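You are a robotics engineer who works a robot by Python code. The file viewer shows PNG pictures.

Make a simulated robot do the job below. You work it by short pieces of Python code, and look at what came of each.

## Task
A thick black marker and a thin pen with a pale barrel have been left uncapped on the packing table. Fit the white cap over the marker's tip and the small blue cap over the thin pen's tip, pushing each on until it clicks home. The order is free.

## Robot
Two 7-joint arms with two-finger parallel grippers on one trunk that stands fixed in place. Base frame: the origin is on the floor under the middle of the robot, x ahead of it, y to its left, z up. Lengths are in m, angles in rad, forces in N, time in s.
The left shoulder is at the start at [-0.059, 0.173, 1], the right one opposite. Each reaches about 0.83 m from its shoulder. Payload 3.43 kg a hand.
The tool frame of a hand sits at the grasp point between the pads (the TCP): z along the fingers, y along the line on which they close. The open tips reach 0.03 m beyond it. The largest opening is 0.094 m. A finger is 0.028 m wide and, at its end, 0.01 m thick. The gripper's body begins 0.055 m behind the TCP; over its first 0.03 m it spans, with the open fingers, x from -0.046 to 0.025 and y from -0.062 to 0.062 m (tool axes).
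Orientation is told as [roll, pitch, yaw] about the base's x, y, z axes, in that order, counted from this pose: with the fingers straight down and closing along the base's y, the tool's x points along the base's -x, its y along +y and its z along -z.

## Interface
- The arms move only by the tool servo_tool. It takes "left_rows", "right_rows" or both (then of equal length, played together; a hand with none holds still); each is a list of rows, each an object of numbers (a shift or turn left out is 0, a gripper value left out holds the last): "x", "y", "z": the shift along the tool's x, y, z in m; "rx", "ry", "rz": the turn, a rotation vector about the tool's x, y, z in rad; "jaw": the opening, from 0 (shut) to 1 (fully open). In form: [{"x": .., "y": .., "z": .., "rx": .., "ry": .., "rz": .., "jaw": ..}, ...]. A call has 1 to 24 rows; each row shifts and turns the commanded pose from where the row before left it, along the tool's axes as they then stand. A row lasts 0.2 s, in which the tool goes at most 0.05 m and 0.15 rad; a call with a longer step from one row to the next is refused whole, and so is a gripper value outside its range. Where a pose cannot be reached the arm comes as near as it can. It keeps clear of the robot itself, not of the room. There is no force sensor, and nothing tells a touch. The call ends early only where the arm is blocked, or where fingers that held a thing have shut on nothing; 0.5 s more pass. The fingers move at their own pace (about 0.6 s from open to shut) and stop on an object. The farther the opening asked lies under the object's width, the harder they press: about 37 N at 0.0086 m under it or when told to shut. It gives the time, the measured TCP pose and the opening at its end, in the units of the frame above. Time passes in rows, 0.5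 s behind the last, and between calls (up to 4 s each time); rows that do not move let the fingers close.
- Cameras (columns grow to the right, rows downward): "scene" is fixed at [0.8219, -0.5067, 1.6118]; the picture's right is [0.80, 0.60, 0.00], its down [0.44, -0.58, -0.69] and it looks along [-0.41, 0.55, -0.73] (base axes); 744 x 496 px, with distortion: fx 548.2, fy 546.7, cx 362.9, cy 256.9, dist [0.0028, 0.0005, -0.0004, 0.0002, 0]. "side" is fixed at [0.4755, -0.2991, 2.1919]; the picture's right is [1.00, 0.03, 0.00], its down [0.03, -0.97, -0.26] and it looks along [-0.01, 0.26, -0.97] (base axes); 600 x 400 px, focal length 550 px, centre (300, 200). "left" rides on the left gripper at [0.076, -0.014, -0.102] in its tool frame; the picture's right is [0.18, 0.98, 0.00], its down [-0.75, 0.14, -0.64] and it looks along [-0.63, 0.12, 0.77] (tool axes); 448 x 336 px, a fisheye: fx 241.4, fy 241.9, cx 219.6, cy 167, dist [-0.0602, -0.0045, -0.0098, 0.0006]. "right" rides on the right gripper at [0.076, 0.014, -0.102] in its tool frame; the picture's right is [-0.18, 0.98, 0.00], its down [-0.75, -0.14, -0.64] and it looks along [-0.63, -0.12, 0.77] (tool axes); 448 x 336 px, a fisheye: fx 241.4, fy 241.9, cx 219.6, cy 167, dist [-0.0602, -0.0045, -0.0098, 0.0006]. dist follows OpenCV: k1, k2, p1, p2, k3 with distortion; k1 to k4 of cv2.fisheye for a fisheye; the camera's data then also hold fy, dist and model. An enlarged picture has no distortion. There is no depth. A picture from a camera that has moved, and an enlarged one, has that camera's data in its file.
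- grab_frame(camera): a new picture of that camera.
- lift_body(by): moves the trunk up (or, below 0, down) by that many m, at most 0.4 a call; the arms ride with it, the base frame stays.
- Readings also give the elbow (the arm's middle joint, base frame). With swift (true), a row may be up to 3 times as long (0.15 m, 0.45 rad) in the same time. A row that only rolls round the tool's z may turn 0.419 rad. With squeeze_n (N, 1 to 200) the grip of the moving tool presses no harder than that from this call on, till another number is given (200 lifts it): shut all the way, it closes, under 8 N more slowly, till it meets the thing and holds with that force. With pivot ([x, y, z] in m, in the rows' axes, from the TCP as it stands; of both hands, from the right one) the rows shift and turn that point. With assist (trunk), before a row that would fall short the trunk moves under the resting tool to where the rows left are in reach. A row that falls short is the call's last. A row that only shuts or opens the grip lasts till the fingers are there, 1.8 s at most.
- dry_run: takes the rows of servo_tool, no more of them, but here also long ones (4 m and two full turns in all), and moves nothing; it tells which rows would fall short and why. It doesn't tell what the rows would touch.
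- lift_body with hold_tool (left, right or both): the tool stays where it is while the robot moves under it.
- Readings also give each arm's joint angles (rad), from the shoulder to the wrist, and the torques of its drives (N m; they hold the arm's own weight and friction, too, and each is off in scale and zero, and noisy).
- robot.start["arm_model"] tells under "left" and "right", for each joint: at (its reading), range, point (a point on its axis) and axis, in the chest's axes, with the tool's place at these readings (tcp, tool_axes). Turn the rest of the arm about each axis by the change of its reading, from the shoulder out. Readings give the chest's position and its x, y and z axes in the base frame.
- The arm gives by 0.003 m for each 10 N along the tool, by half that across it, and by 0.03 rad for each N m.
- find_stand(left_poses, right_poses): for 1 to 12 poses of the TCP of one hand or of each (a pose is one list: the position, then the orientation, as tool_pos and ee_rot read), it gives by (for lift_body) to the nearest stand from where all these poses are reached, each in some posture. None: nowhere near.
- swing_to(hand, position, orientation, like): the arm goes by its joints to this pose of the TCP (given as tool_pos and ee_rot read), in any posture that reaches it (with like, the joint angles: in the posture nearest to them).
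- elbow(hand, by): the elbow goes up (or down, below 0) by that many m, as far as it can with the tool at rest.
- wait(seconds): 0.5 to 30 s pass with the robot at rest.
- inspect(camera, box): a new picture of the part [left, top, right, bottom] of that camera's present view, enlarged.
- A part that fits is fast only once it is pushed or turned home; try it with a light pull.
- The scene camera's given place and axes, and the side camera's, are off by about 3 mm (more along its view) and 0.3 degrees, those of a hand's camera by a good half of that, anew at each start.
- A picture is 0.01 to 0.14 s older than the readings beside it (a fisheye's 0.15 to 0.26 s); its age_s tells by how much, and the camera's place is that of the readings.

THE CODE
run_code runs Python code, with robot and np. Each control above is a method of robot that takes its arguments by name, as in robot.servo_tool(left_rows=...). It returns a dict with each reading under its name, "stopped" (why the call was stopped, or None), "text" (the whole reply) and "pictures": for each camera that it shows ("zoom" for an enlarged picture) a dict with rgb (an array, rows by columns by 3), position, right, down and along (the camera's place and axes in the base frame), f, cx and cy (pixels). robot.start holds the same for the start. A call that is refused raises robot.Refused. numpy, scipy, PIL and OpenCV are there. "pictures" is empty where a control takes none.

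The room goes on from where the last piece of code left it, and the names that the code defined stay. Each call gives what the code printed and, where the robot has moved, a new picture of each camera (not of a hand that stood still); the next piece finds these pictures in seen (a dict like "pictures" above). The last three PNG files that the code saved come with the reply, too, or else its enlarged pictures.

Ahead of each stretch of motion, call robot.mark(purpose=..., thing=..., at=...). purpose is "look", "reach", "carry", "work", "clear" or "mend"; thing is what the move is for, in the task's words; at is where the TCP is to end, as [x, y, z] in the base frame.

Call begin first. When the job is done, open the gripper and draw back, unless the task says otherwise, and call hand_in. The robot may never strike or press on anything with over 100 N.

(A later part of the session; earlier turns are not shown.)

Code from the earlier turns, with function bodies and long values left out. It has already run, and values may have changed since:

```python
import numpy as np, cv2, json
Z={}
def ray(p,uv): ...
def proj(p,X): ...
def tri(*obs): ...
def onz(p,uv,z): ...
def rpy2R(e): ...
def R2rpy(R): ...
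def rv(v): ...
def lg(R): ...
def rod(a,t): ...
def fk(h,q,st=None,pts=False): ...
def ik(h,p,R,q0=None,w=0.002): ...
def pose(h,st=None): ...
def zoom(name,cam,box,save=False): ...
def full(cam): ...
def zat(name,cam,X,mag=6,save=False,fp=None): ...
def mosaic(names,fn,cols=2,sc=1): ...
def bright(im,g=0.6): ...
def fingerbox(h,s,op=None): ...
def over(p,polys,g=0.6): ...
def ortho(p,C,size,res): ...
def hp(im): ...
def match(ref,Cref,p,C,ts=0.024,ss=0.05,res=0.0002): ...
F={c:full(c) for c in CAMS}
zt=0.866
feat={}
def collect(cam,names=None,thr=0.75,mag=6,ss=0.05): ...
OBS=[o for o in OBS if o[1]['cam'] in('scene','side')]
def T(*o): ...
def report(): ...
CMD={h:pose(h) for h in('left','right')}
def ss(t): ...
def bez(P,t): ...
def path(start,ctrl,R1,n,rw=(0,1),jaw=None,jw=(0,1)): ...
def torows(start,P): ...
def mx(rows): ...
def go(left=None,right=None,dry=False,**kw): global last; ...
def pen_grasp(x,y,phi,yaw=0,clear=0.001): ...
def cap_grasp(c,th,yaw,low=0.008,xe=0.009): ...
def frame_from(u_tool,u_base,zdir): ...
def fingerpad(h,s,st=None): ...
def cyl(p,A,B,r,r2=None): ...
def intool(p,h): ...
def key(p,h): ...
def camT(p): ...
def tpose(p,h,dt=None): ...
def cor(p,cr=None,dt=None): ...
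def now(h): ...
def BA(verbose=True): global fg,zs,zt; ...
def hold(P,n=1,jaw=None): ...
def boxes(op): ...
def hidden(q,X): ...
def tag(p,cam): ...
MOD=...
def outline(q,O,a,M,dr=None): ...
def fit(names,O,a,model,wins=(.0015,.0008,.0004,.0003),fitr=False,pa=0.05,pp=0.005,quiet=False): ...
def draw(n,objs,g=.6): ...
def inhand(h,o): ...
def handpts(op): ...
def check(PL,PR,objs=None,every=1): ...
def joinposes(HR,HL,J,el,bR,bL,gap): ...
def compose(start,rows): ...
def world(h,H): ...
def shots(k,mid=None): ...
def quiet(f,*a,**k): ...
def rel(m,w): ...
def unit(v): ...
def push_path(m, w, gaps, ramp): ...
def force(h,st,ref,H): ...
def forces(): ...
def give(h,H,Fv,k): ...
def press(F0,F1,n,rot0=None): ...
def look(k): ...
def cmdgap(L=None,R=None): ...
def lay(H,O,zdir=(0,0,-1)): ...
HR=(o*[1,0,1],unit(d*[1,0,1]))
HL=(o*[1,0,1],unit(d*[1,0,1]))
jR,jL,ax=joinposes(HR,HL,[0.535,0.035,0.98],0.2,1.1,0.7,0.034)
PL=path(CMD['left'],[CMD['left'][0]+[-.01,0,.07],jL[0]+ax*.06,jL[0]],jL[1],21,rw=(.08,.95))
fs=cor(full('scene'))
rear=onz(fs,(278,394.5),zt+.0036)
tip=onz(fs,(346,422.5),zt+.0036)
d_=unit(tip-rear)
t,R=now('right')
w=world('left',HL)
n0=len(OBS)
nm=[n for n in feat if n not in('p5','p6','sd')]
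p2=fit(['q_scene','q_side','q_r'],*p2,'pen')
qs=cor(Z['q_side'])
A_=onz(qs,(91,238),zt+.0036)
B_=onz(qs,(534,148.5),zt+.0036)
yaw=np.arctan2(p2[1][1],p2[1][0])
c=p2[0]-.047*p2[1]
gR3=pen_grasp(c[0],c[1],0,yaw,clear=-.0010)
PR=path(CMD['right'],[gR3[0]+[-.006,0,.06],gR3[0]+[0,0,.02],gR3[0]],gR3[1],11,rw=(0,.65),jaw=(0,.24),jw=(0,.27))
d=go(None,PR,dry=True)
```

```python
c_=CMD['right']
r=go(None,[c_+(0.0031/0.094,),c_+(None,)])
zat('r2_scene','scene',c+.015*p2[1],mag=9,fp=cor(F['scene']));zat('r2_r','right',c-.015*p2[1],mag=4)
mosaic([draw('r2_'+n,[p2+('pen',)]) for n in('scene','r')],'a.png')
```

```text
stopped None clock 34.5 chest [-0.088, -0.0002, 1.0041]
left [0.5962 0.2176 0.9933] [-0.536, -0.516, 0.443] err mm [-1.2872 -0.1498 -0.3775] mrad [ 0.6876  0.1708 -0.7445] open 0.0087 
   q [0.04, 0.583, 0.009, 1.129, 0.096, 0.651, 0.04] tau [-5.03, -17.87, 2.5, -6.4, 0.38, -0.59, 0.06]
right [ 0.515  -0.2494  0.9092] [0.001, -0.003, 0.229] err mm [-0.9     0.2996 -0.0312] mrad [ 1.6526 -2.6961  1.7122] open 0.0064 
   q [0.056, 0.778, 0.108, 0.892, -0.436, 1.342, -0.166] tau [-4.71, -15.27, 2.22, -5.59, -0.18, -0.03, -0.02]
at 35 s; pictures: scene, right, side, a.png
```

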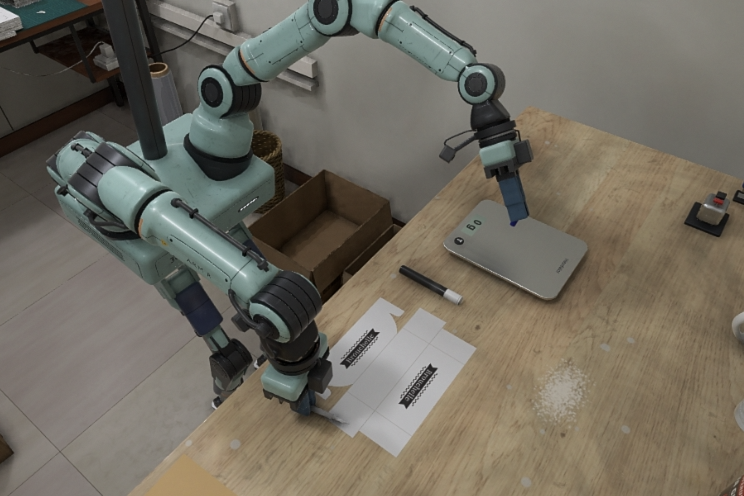

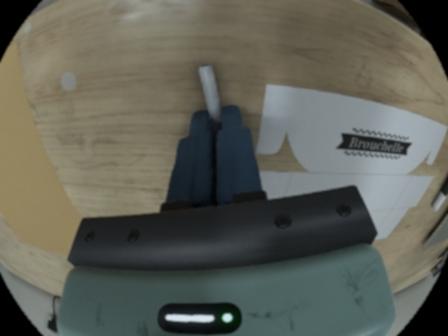

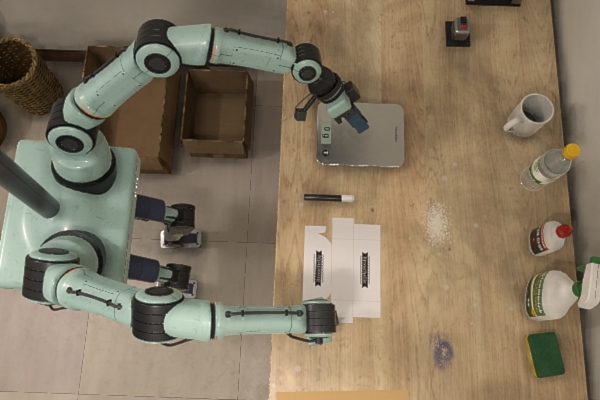

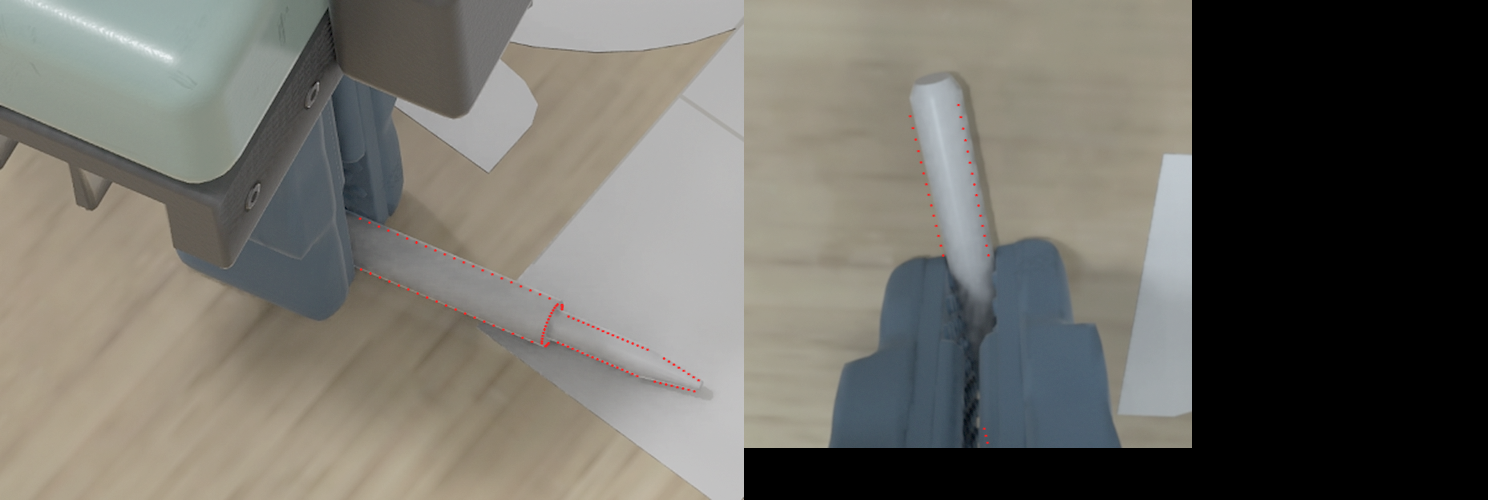

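```python
BOX=[172,55,246,129]
zoom('s0','right',BOX)
GRASP_R=CMD['right']
PR=path(CMD['right'],[CMD['right'][0]+[0,0,.009]],CMD['right'][1],3)
r=go(None,PR);zoom('s1','right',BOX)
r=robot.wait(seconds=2.5);last=r;print(r['clock'],r['right_opening'],r['left_opening']);zoom('s2','right',BOX)
def shift(a,b,box):
    l,t,r_,b_=box;g=lambda n:cv2.cvtColor(Z[n]['rgb'],cv2.COLOR_RGB2LAB).astype(np.float32)[...,2]
    A=cv2.GaussianBlur(g(a),(0,0),1.5);B=cv2.GaussianBlur(g(b),(0,0),1.5)
    M=cv2.matchTemplate(B[t-20:b_+20,l-20:r_+20],A[t:b_,l:r_],cv2.TM_CCOEFF_NORMED);_,s,_,(j,i)=cv2.minMaxLoc(M)
    di=.5*(M[i-1,j]-M[i+1,j])/(M[i-1,j]-2*M[i,j]+M[i+1,j]);dj=.5*(M[i,j-1]-M[i,j+1])/(M[i,j-1]-2*M[i,j]+M[i,j+1])
    return round(s,3),round(float(j+dj-20),2),round(float(i+di-20),2)
mosaic(['s0','s1','s2'],'a.png',3)
print(shift('s0','s1',(140,40,280,150)),shift('s1','s2',(140,40,280,150)),Z['s0']['f'])
```

```text
stopped None clock 35.4 chest [-0.0878, -0.0004, 1.0042]
left [0.5965 0.2174 0.9933] [-0.536, -0.516, 0.443] err mm [-0.9872 -0.3498 -0.3775] mrad [ 0.6876  0.1708 -0.7445] open 0.0087 
   q [0.04, 0.583, 0.009, 1.129, 0.096, 0.651, 0.04] tau [-5.04, -17.82, 2.37, -6.44, 0.36, -0.52, 0.02]
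right [ 0.5154 -0.2512  0.918 ] [0.001, -0.003, 0.229] err mm [-0.5    -1.5004 -0.2312] mrad [ 1.6526 -2.6961  1.7122] open 0.0061 
   q [0.051, 0.771, 0.108, 0.88, -0.435, 1.36, -0.169] tau [-6.1, -16.95, 2.51, -5.89, 0.01, 0.14, 0.01]
37.9 0.0061 0.0087
(0.997, -0.87, -0.09) (0.999, -0.22, 0.11) 1252.1
at 38 s; pictures: scene, right, side, a.png
```

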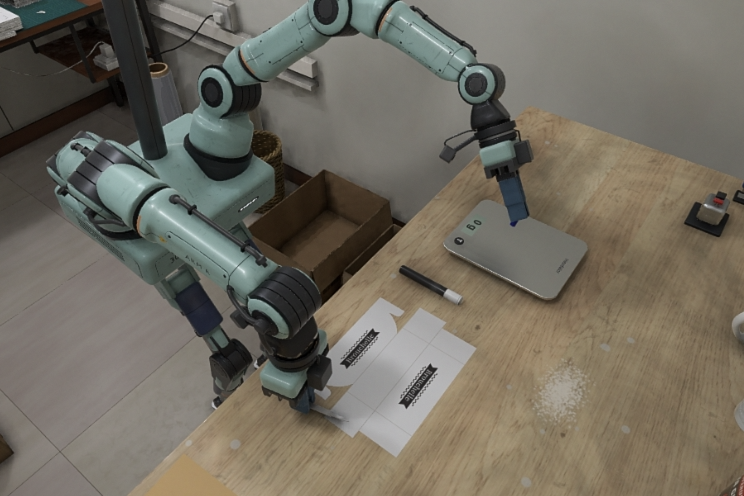

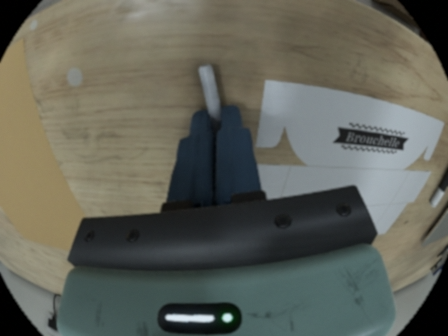

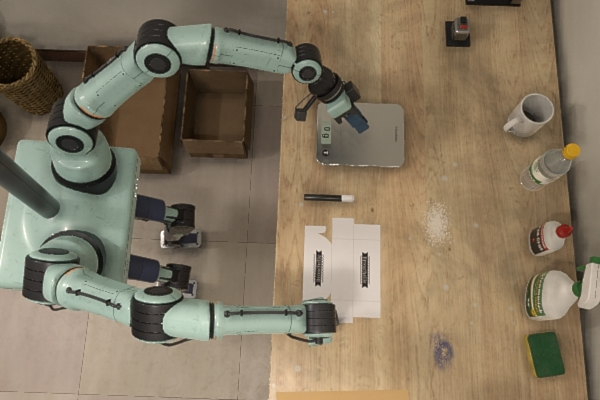

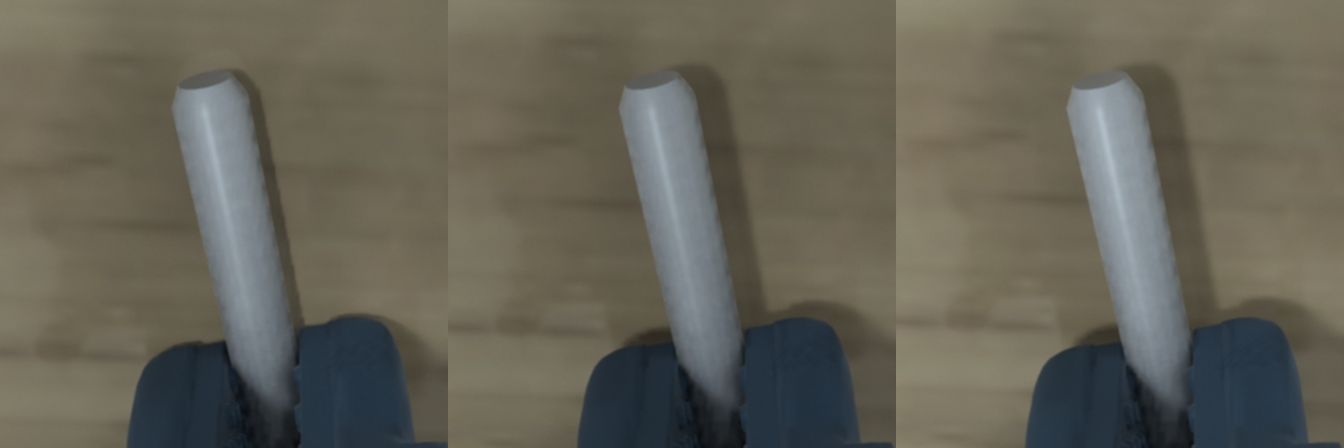

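```python
HR=(np.array([-.0477,0,.0265]),unit([-1,0,.003]))
MOD['pen']=dict(seg=[(-.086,.0037,-.002,.0037),(.002,.00235,.016,.00235),(.019,.0019,.0255,.0009)],rim=[(0,.0037,1)])
HL=(HL[0]-.0005*HL[1],HL[1])
jR,jL,ax=joinposes(HR,HL,[0.535,0.03,0.952],0.2,1.1,0.7,0.034)
PR=path(CMD['right'],[CMD['right'][0]+[-.005,0.02,.04],jR[0]+[0,-.06,0],jR[0]],jR[1],21,rw=(.05,1))
PL=path(CMD['left'],[jL[0]+ax*.07,jL[0]],jL[1],21,rw=(0,.9))
check(PL,PR,{'right':HR+(-.09,.026),'left':HL+(0,.034)},every=3)
d=go(PL,PR,dry=True)
if 'every row is in reach' in d['text']:
    robot.mark(purpose='carry',thing='small blue cap to the tip of the thin pen',at=[float(v) for v in jL[0]])
    r=go(PL,PR);FREEREF=r
    m,w=shots('n1');zat('n1_scene2','scene',w[0]-.008*ax,mag=16,fp=cor(F['scene']));zat('n1_side2','side',w[0]-.008*ax,mag=16,fp=cor(F['side']));zat('n1_l2','left',w[0]-.014*ax,mag=5)
    mosaic([draw('n1_'+n,[m+('pen',),w+('blue',)],g=.8) for n in('scene','side','l','r')],'a.png')
```

```text
0 gap 0.364  l zmin 0.956 q [0.05 0.57 0.01 1.14 0.1  0.65 0.04] r zmin 0.888 q [ 0.05  0.77  0.11  0.87 -0.43  1.37 -0.17]
3 gap 0.348  l zmin 0.955 q [0.05 0.54 0.02 1.21 0.15 0.64 0.1 ] r zmin 0.897 q [ 0.03  0.73  0.12  0.93 -0.45  1.33 -0.21]
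6 gap 0.298  l zmin 0.954 q [0.07 0.49 0.05 1.32 0.25 0.62 0.19] r zmin 0.910 q [-0.    0.66  0.15  1.07 -0.51  1.22 -0.3 ]
9 gap 0.226  l zmin 0.953 q [0.09 0.45 0.09 1.43 0.39 0.58 0.28] r zmin 0.920 q [-0.06  0.6   0.2   1.21 -0.59  1.08 -0.41]
12 gap 0.146  l zmin 0.950 q [0.13 0.43 0.14 1.53 0.54 0.53 0.34] r zmin 0.926 q [-0.12  0.59  0.25  1.31 -0.68  0.95 -0.52]
15 gap 0.063  l zmin 0.945 q [0.15 0.43 0.2  1.59 0.67 0.48 0.38] r zmin 0.928 q [-0.16  0.6   0.29  1.36 -0.75  0.84 -0.65]
18 gap 0.017  l zmin 0.942 q [0.15 0.44 0.23 1.62 0.72 0.45 0.39] r zmin 0.928 q [-0.16  0.61  0.33  1.39 -0.79  0.76 -0.75]
20 gap 0.008  l zmin 0.941 q [0.14 0.45 0.23 1.62 0.72 0.44 0.39] r zmin 0.928 q [-0.16  0.61  0.34  1.4  -0.8   0.75 -0.77]
{'left_rows': array([0.01, 0.08]), 'right_rows': array([0.02 , 0.103])}
every row is in reach
stopped None clock 42.6 chest [-0.0878, -0.0004, 1.0042]
left [0.523  0.0973 0.9765] [-0.915, 0.299, 0.975] err mm [ 0.5258 -1.3514  0.0333] mrad [-2.8304 -1.8203  3.3171] open 0.0087 
   q [0.148, 0.45, 0.237, 1.62, 0.723, 0.431, 0.387] tau [-4.12, -16.12, 4.01, -5.34, 0.53, -0.06, -0.03]
right [ 0.523  -0.0205  0.9643] [-0.476, -0.206, 1.57] err mm [ 0.1472  0.9739 -1.1322] mrad [ 3.3368  3.1992 -1.5451] open 0.0061 
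   q [-0.173, 0.611, 0.314, 1.393, -0.778, 0.745, -0.785] tau [-6.07, -13.97, 4.38, -5.88, -0.12, -0.45, 0.0]
at 43 s; pictures: scene, right, left, side, a.png
```

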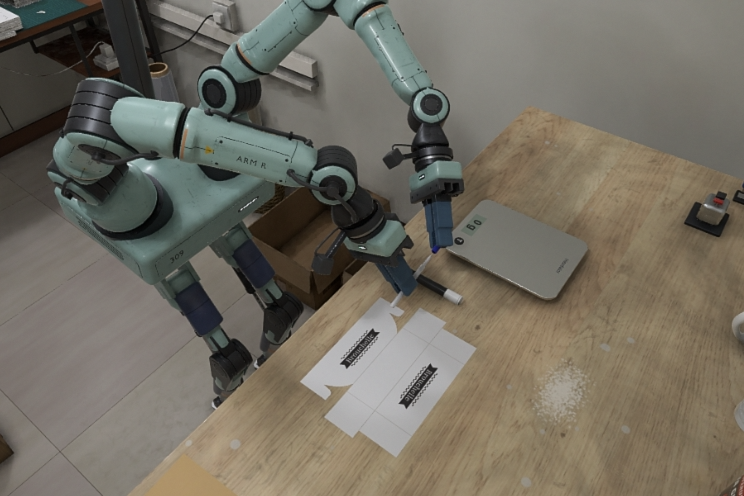

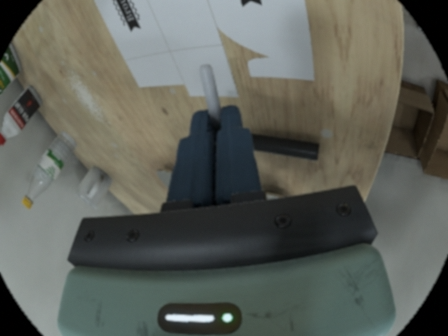

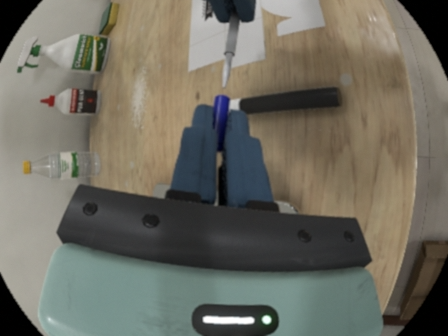

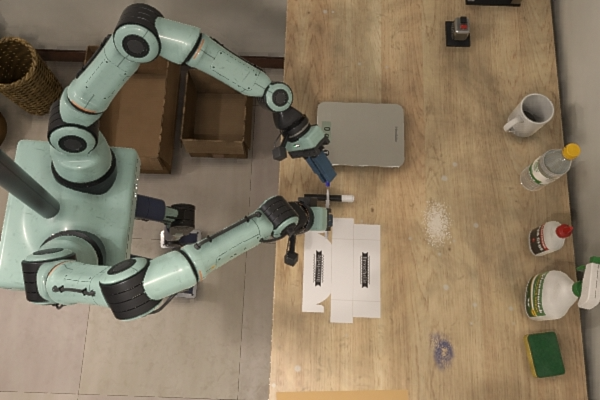

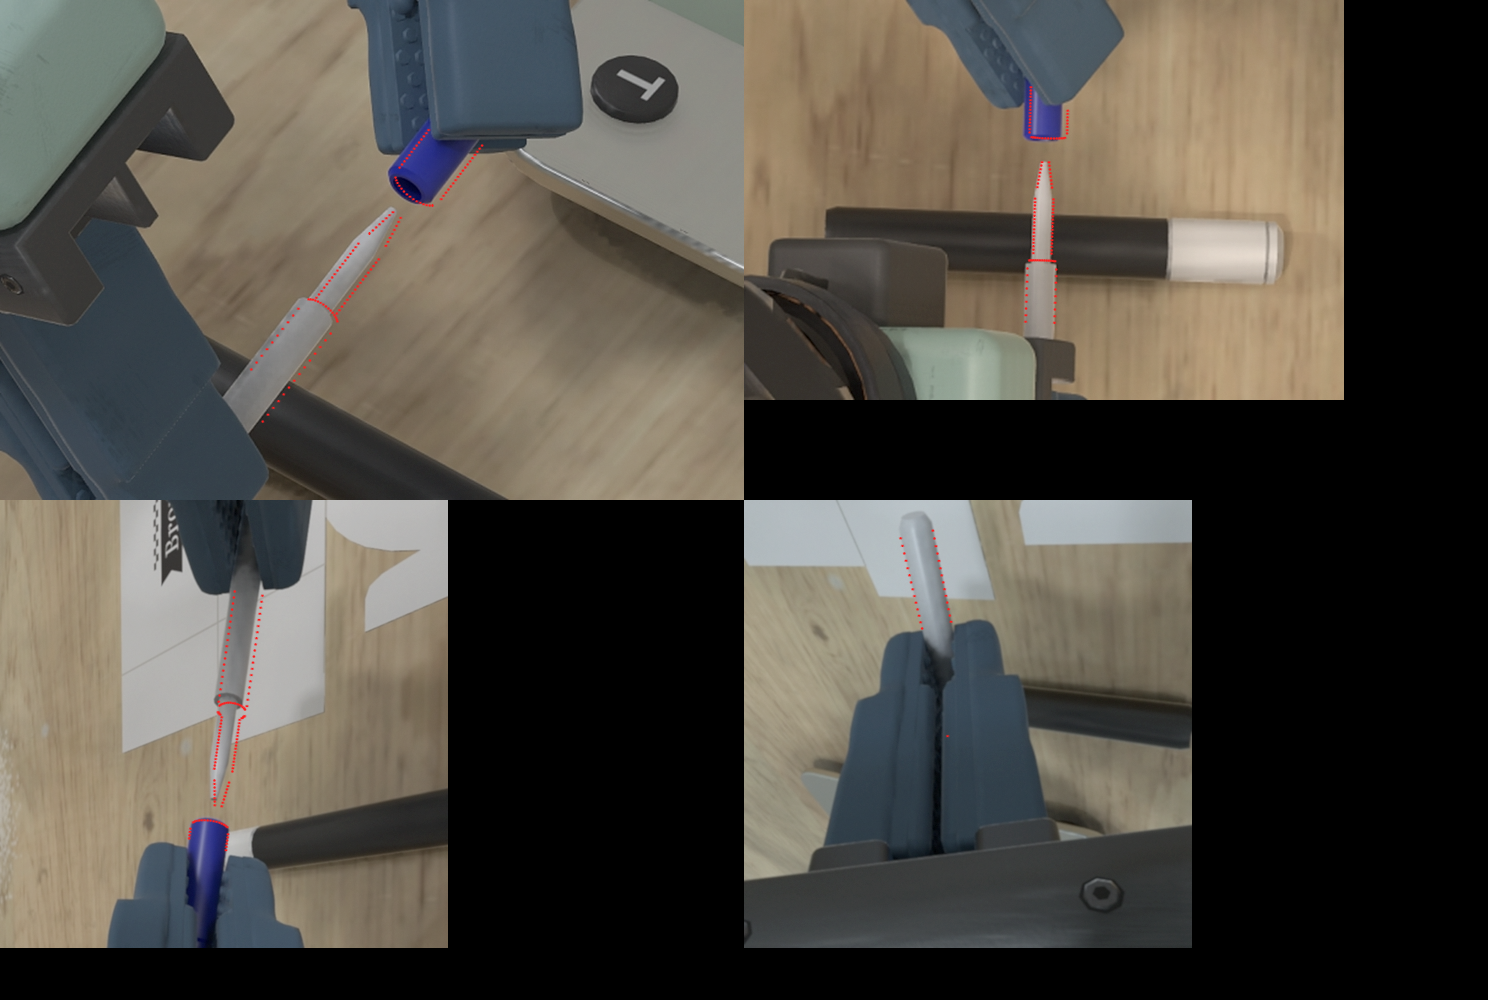

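```python
n0=len(OBS)
for c_ in('left','right'): quiet(collect,c_,names=[n for n in feat if n!='sd'],ss=0.036,thr=.8)
print([(o[1]['cam'],o[0]) for o in OBS[n0:]])
quiet(BA,False);print({h:((now(h)[0]-CMD[h][0])*1000,lg(now(h)[1]@CMD[h][1].T)*1000) for h in('left','right')})
m=world('right',HR);w=world('left',HL);rel(m,w)
m2=fit(['n1_scene','n1_side'],*m,'pen',wins=(.0012,.0008,.0004,.0003));w2=fit(['n1_scene2','n1_side2'],*w,'blue',wins=(.0012,.0008,.0005,.0003));rel(m2,w2)
print(inhand('right',m2),inhand('left',w2))
m3=fit(['n1_scene','n1_side','n1_l','n1_l2'],*m2,'pen',wins=(.0008,.0004,.0003));w3=fit(['n1_scene2','n1_side2','n1_l2'],*w2,'blue',wins=(.001,.0005,.0003));rel(m3,w3)
print(inhand('right',m3),inhand('left',w3))
def draw2(n,m,w,g=.9):
    im=draw(n,[m+('pen',),w+('blue',)],g=g);q=cor(Z[n])
    for o,col,s in((m,(0,255,0),(-.01,.05)),(w,(255,255,0),(-.012,.012))):
        uv=np.round((proj(q,[o[0]+s[0]*o[1],o[0]+s[1]*o[1]])-.5)*16).astype(np.int32);cv2.polylines(im,[uv],False,col,1,cv2.LINE_AA,4)
    return im
zoom('s3','right',BOX)
mosaic([draw2('n1_'+n,m3,w3) for n in('scene2','side2','l2')]+['s3'],'a.png')
```

```text
[('left', 'p1'), ('left', 'p3'), ('left', 'p7'), ('left', 'salt'), ('right', 'p2'), ('right', 'p3'), ('right', 'p7'), ('right', 'l3'), ('right', 'salt')]
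{'left': (array([ 0.129 , -1.2838, -0.3419]), array([-3.1643, -2.6234,  0.6928])), 'right': (array([-0.0327, -0.4183, -0.4521]), array([ 2.2307,  3.2133, -2.5241]))}
  gap 33.14 mm lateral [ 0.0424 -0.057   0.2774] tilt mrad [-4.3115  1.0729 -5.2845]
pen O [0.5348 0.03   0.9523] a [-0.0003  0.9778  0.2095] dr [0.191  0.1251 0.0051] [('n1_scene', 84, 0.04), ('n1_side', 79, 0.06)]
blue O [0.5342 0.0615 0.9588] a [0.0021 0.9856 0.1693] dr [0.0019] [('n1_scene2', 47, 0.1), ('n1_side2', 39, 0.07)]
  gap 32.22 mm lateral [-0.5576  0.0572 -0.2679] tilt mrad [  2.3867   7.7468 -40.1632]
(array([-0.0482, -0.    ,  0.0258]), array([-1.    , -0.001 , -0.0064])) (array([0.017 , 0.0004, 0.0378]), array([-0.7293,  0.0186, -0.6839]))
pen O [0.5347 0.03   0.9522] a [-0.0006  0.9767  0.2146] dr [ 0.0035  0.0865 -0.0033] [('n1_scene', 84, 0.05), ('n1_side', 79, 0.08), ('n1_l', 92, 0.09), ('n1_l2', 76, 0.07)]
blue O [0.5343 0.0616 0.9593] a [-0.0111  0.9934  0.1139] dr [0.0063] [('n1_scene2', 47, 0.12), ('n1_side2', 39, 0.08), ('n1_l2', 22, 0.12)]
  gap 32.37 mm lateral [-0.3819 -0.0535  0.2426] tilt mrad [ -10.5303   16.7335 -100.7073]
(array([-0.0482,  0.0001,  0.026 ]), array([-0.9999, -0.0032, -0.0112])) (array([ 0.017 , -0.0001,  0.0376]), array([-0.7447,  0.0701, -0.6637]))
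at 43 s; pictures: a.png
```

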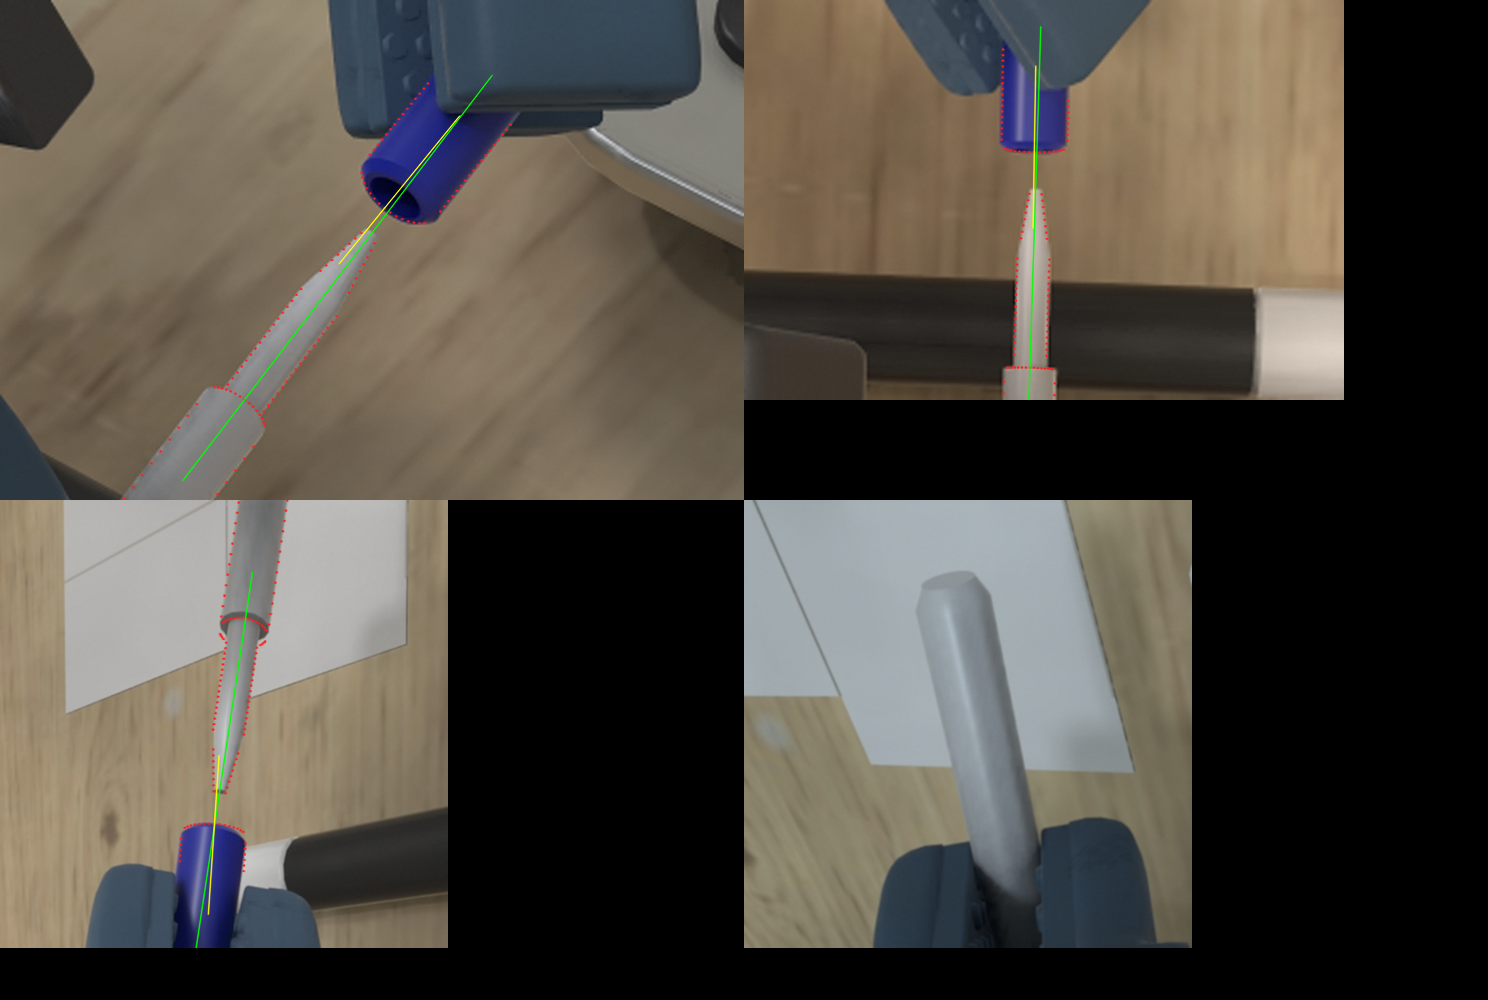

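```python
MOD['blue']=dict(seg=[(.0022,.00477,.026,.00477)],rim=[(0,.0041,-1)])
w4=fit(['n1_scene2','n1_side2'],w2[0],w[1],'blue',wins=(.0006,.0004,.0003));print(inhand('left',w4))
w5=fit(['n1_scene2','n1_side2','n1_l2'],w2[0],w[1],'blue',wins=(.0006,.0004,.0003),pa=1e-4);print(inhand('left',w5))
mm=((m2[0]+m3[0])/2,unit(m2[1]+m3[1]));rel(mm,w4);rel(mm,w5)
zat('n1_l3','left',w[0],mag=10);zat('n1_scene3','scene',w[0],mag=30,fp=cor(F['scene']));zat('n1_side3','side',w[0],mag=30,fp=cor(F['side']))
mosaic([draw2('n1_'+n,mm,w5) for n in('scene3','side3','l3')],'a.png')
```

```text
blue O [0.5341 0.0613 0.9582] a [0.0082 0.9763 0.2161] dr [0.0092] [('n1_scene2', 44, 0.05), ('n1_side2', 37, 0.07)]
(array([0.017 , 0.0008, 0.0382]), array([-0.7116, -0.0222, -0.7023]))
blue O [0.5342 0.0614 0.9583] a [-0.0012  0.9807  0.1956] dr [0.0104] [('n1_scene2', 44, 0.08), ('n1_side2', 37, 0.07), ('n1_l2', 10, 0.11)]
(array([0.017 , 0.0007, 0.0382]), array([-0.716 , -0.    , -0.6981]))
  gap 31.93 mm lateral [-0.6214  0.1717 -0.7925] tilt mrad [ 8.6284 -0.9183  4.0346]
  gap 31.98 mm lateral [-0.5617  0.1471 -0.6789] tilt mrad [ -0.737    3.4343 -16.4986]
at 43 s; pictures: a.png
```

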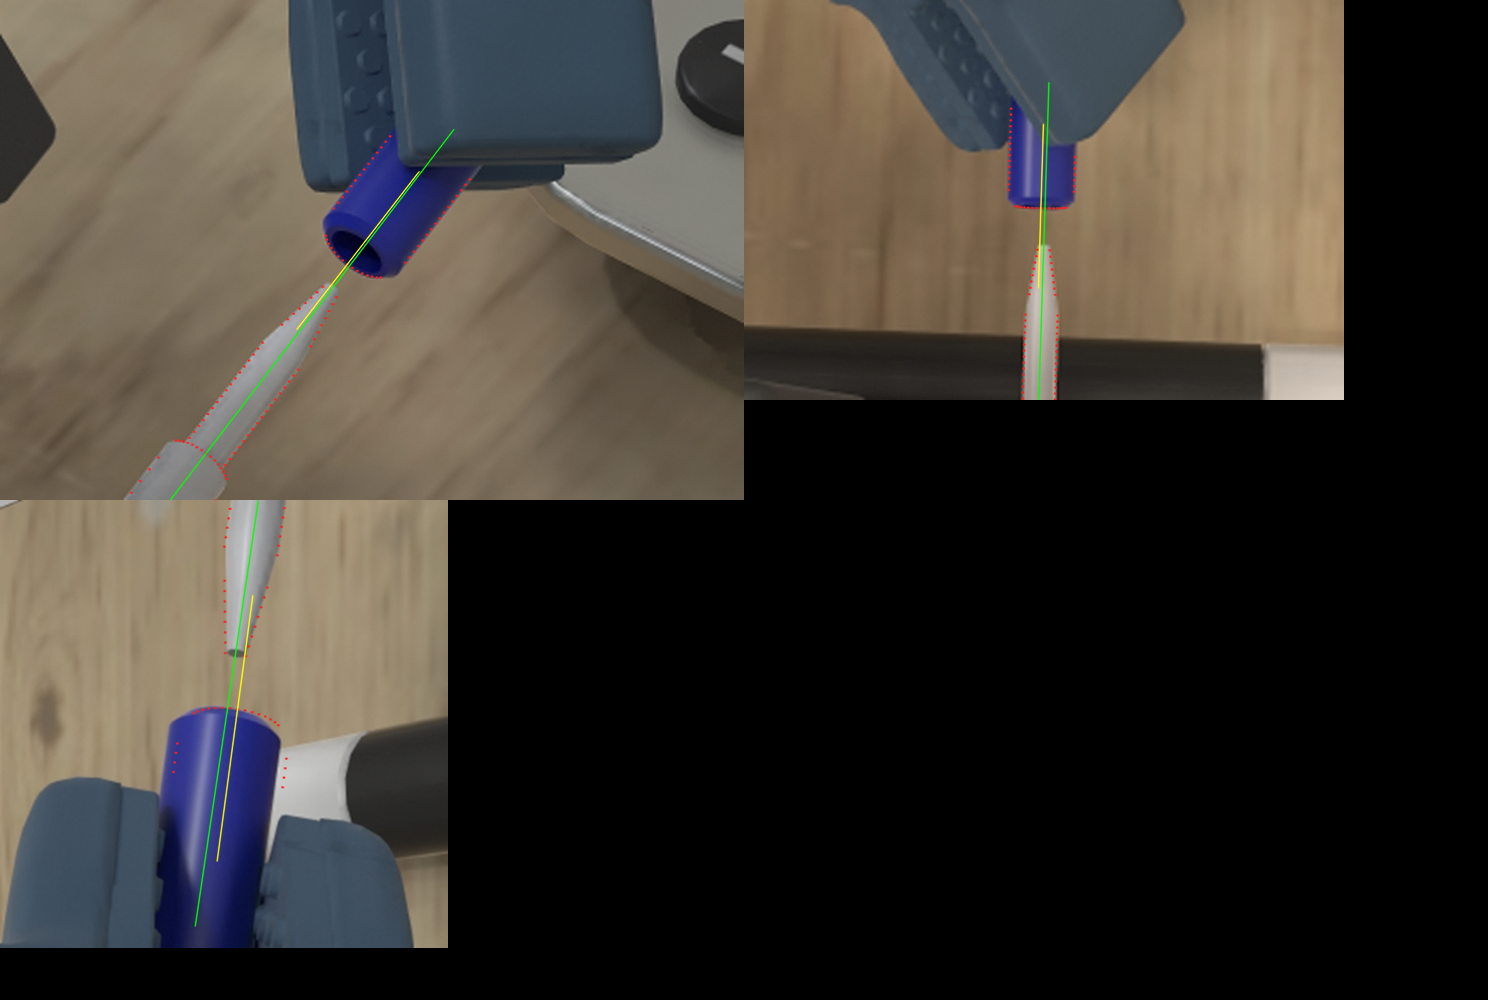

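```python
ax=mm[1]
ww=(mm[0]+.032*ax+np.array([-.00042,-.00003,.00012]),unit([0,.980,.200]));rel(mm,ww)
HR=(np.array([-.0482,0,.0259]),unit([-1,0,-.008]));HL=(np.array([.017,0,.0382]),HL[1])
gaps=np.array([31,29,26.5,23.5,20,16,12,8.5,5.5,3,1])/1000
PL=push_path(mm,ww,gaps,[.4,.8,1]+[1]*8);PR=[CMD['right']+(None,)]*len(PL)
sv=CMD['left'];CMD['left']=PL[-1][:2];a_,b_=press(0,7,4);CMD['left']=sv
PL+=a_;PR+=b_
robot.mark(purpose='work',thing='push the small blue cap onto the thin pen until it clicks',at=[float(v) for v in PL[-1][0]])
r=go(PL,PR);forces();print(cmdgap());m,w=look('n2');zoom('s4','right',BOX)
```

```text
gap 32.00 mm lateral [-0.42   -0.0264  0.1208] tilt mrad [  0.4575   2.5485 -12.1046]
stopped None clock 45.9 chest [-0.0879, -0.0004, 1.0042]
left [0.5218 0.0668 0.9703] [-0.901, 0.289, 0.981] err mm [0.5138 2.9413 0.2445] mrad [ 5.3125  0.3281 14.6366] open 0.0087 
   q [0.065, 0.471, 0.215, 1.632, 0.695, 0.358, 0.443] tau [-7.97, -13.43, 7.45, -3.44, 0.63, 1.22, -0.01]
right [ 0.5228 -0.0206  0.9647] [-0.48, -0.199, 1.571] err mm [ 0.521  -3.8829 -2.3642] mrad [-12.2003   2.6225  -7.4086] open 0.0061 
   q [-0.176, 0.609, 0.312, 1.395, -0.784, 0.744, -0.784] tau [-10.35, -13.34, 8.15, -6.03, 0.65, -1.99, 0.02]
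left exerts [-0.47 -7.84 -1.88  0.    0.01  0.  ] axial -8.1
right exerts [ 1.6   7.96  1.33  0.   -0.01  0.03] axial 8.1
(np.float64(-7.87), array([-1.05,  0.15, -0.7 ]))
at 46 s; pictures: scene, left, side, a.png
```

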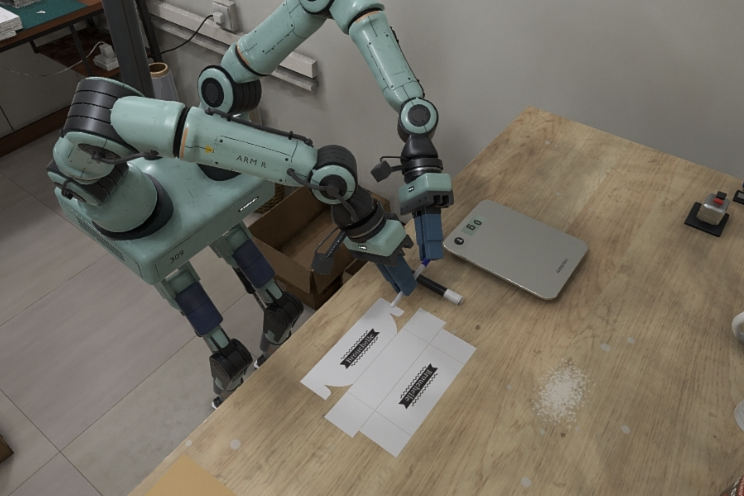

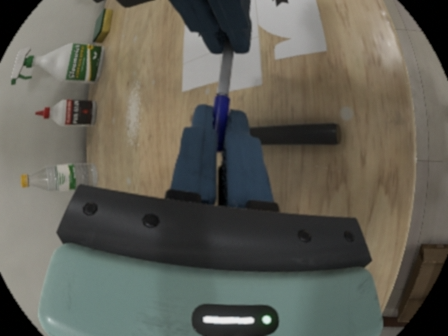

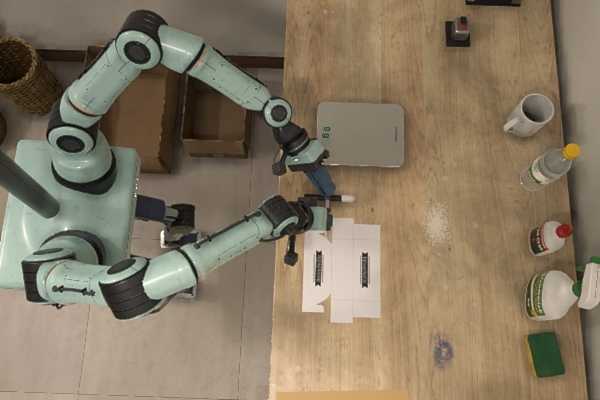

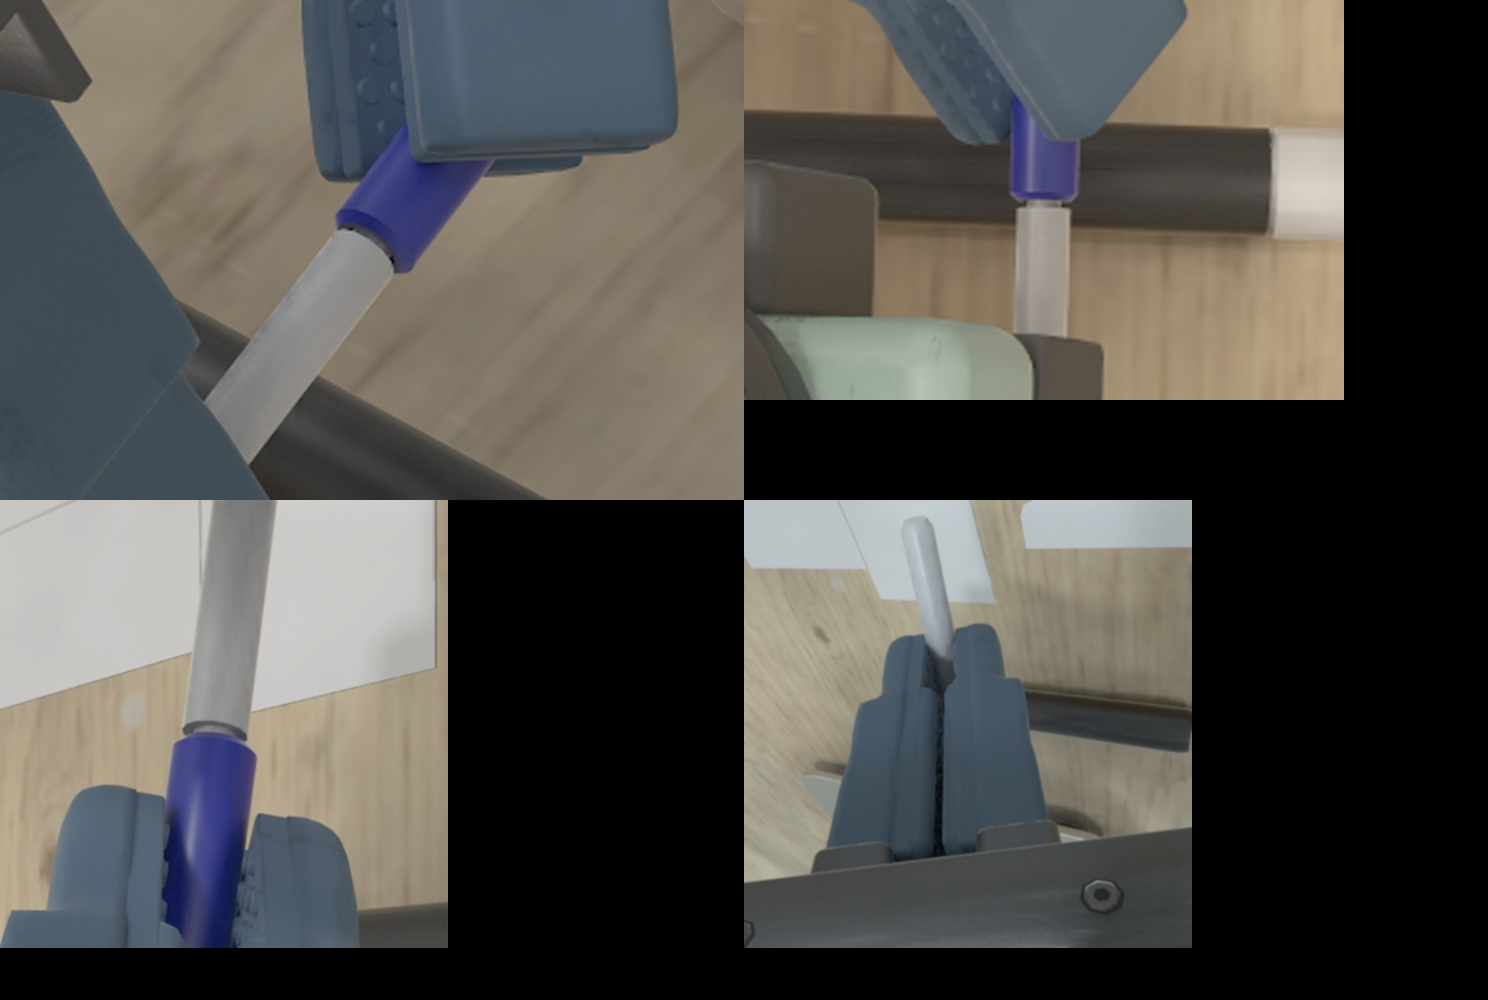

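```python
PL,PR=press(8,15,4)
r=go(PL,PR);forces();print(cmdgap());m,w=look('n3');zoom('s5','right',BOX)
mosaic(['s3','s4','s5'],'b.png',3)
```

```text
stopped None clock 47.0 chest [-0.0878, -0.0004, 1.0041]
left [0.5214 0.0666 0.9701] [-0.905, 0.288, 0.976] err mm [1.8953 7.0221 0.2833] mrad [ 8.2879 -7.1229 20.5133] open 0.0087 
   q [0.072, 0.471, 0.222, 1.634, 0.7, 0.358, 0.433] tau [-11.33, -11.06, 10.36, -2.18, 0.73, 2.44, -0.03]
right [ 0.5217 -0.0199  0.9663] [-0.482, -0.199, 1.573] err mm [-0.0048 -7.9461 -2.3958] mrad [-20.7435   4.0081 -11.9253] open 0.0061 
   q [-0.178, 0.607, 0.309, 1.4, -0.787, 0.74, -0.778] tau [-13.84, -13.28, 10.73, -5.95, 1.06, -3.18, 0.12]
left exerts [ -1.19 -14.51  -3.1    0.     0.02  -0.03] axial -14.8
right exerts [ 3.25 13.7   2.44 -0.02 -0.04  0.01] axial 13.9
(np.float64(-17.54), array([-2.4 ,  0.19, -0.9 ]))
at 47 s; pictures: scene, side, a.png, b.png
```

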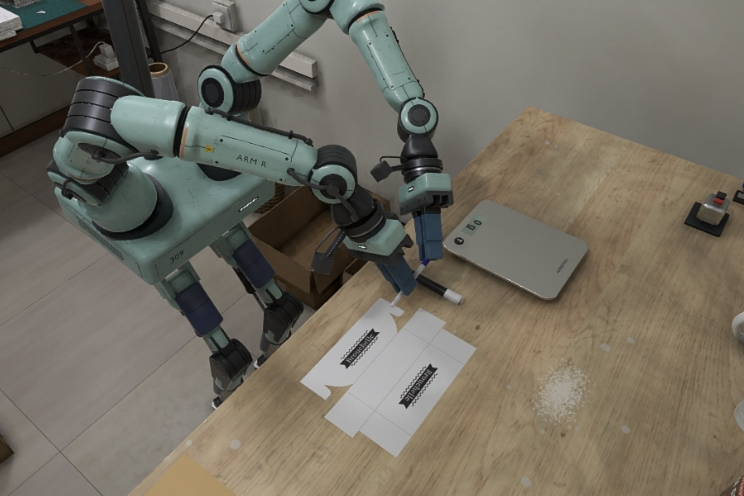

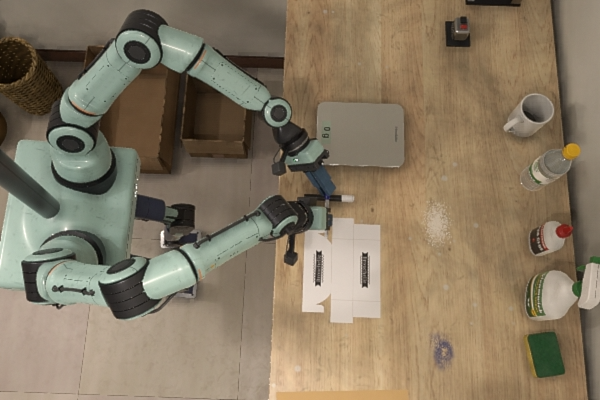

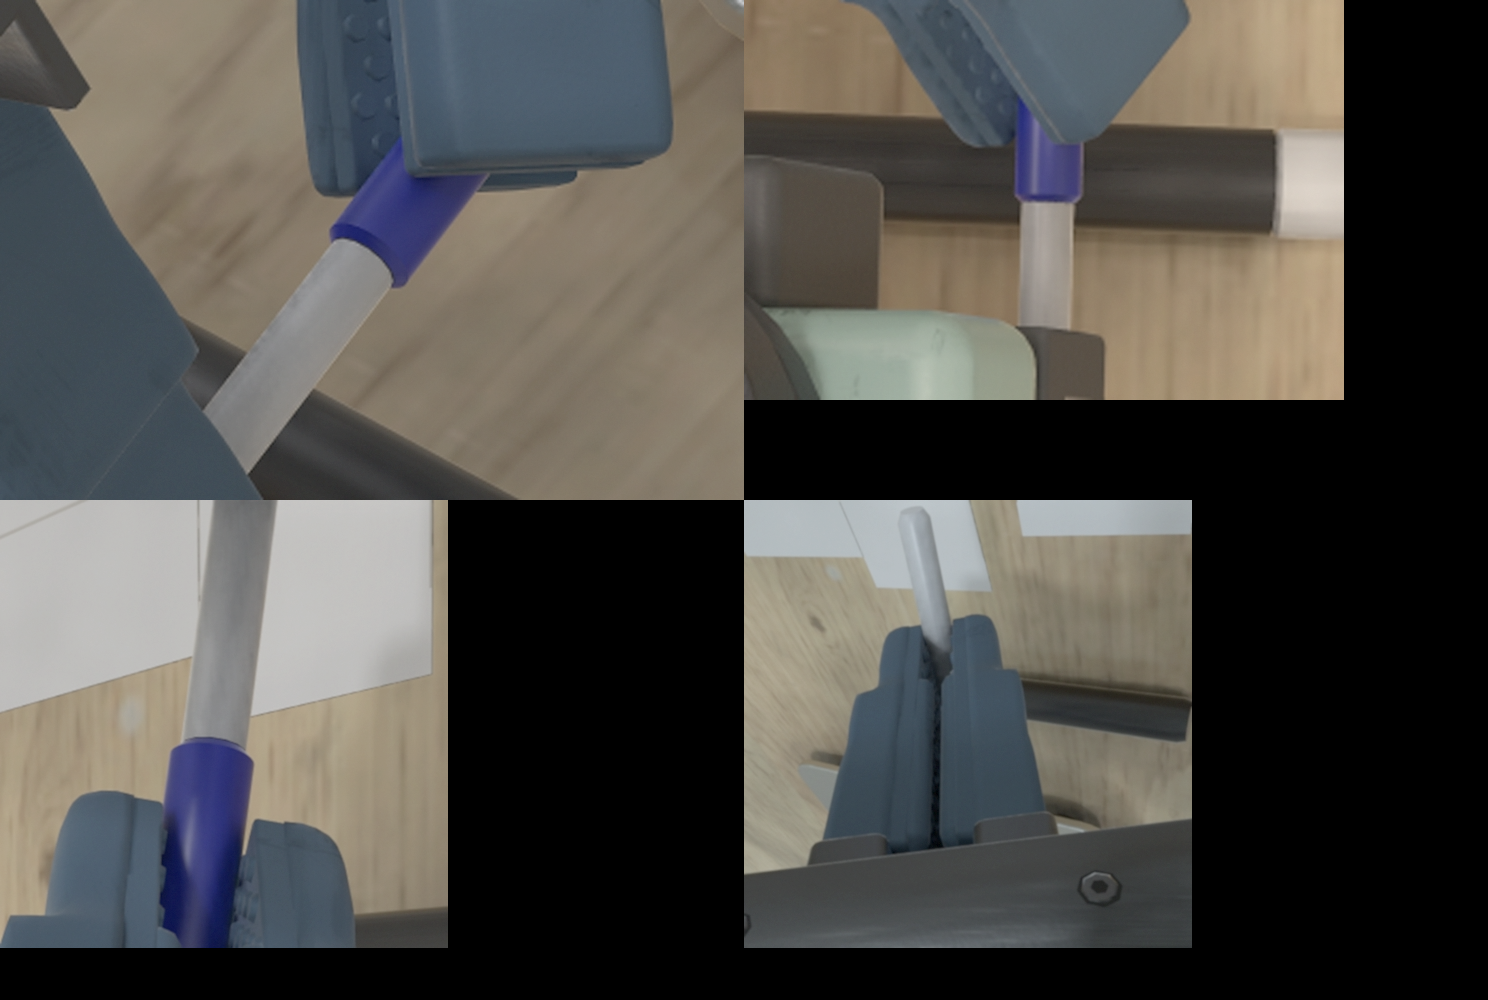

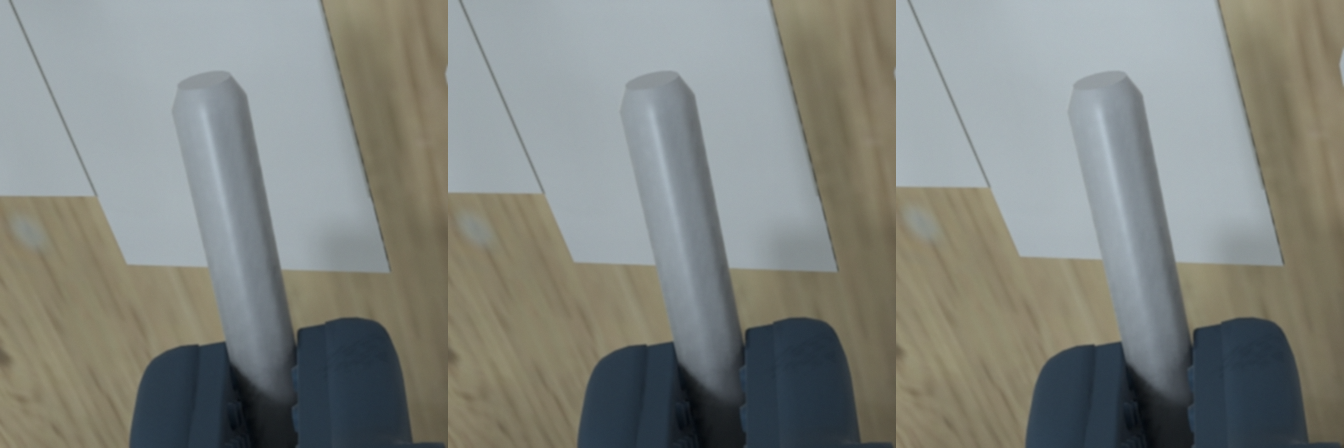

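```python
PL,PR=press(15,-1.8,7)
robot.mark(purpose='work',thing='check the blue cap on the thin pen with a light pull',at=[float(v) for v in PL[-1][0]])
r=go(PL,PR);forces();print(cmdgap());m,w=look('n4');zoom('s6','right',BOX)
mosaic(['s5','s6'],'b.png',2)
```

```text
stopped None clock 48.6 chest [-0.0878, -0.0004, 1.0042]
left [0.5234 0.0663 0.9698] [-0.906, 0.292, 0.972] err mm [-0.3785 -3.5387 -0.562 ] mrad [-5.9516  3.1445 -6.5868] open 0.0087 
   q [0.07, 0.476, 0.22, 1.627, 0.696, 0.365, 0.436] tau [-2.45, -15.61, 2.25, -6.26, 0.23, -0.46, -0.07]
right [ 0.5235 -0.0222  0.9649] [-0.476, -0.206, 1.574] err mm [0.4269 1.1894 0.1261] mrad [6.7632 1.7744 4.9989] open 0.0061 
   q [-0.171, 0.611, 0.316, 1.393, -0.775, 0.742, -0.794] tau [-3.77, -14.73, 2.85, -5.89, -0.5, -0.14, 0.0]
left exerts [ 0.68  2.58 -1.25  0.01  0.01 -0.05] axial 2.3
right exerts [ 0.61 -3.07 -0.37  0.02 -0.02  0.03] axial -3.1
(np.float64(5.66), array([ 0.85,  0.1 , -0.46]))
at 49 s; pictures: scene, side, a.png, b.png
```

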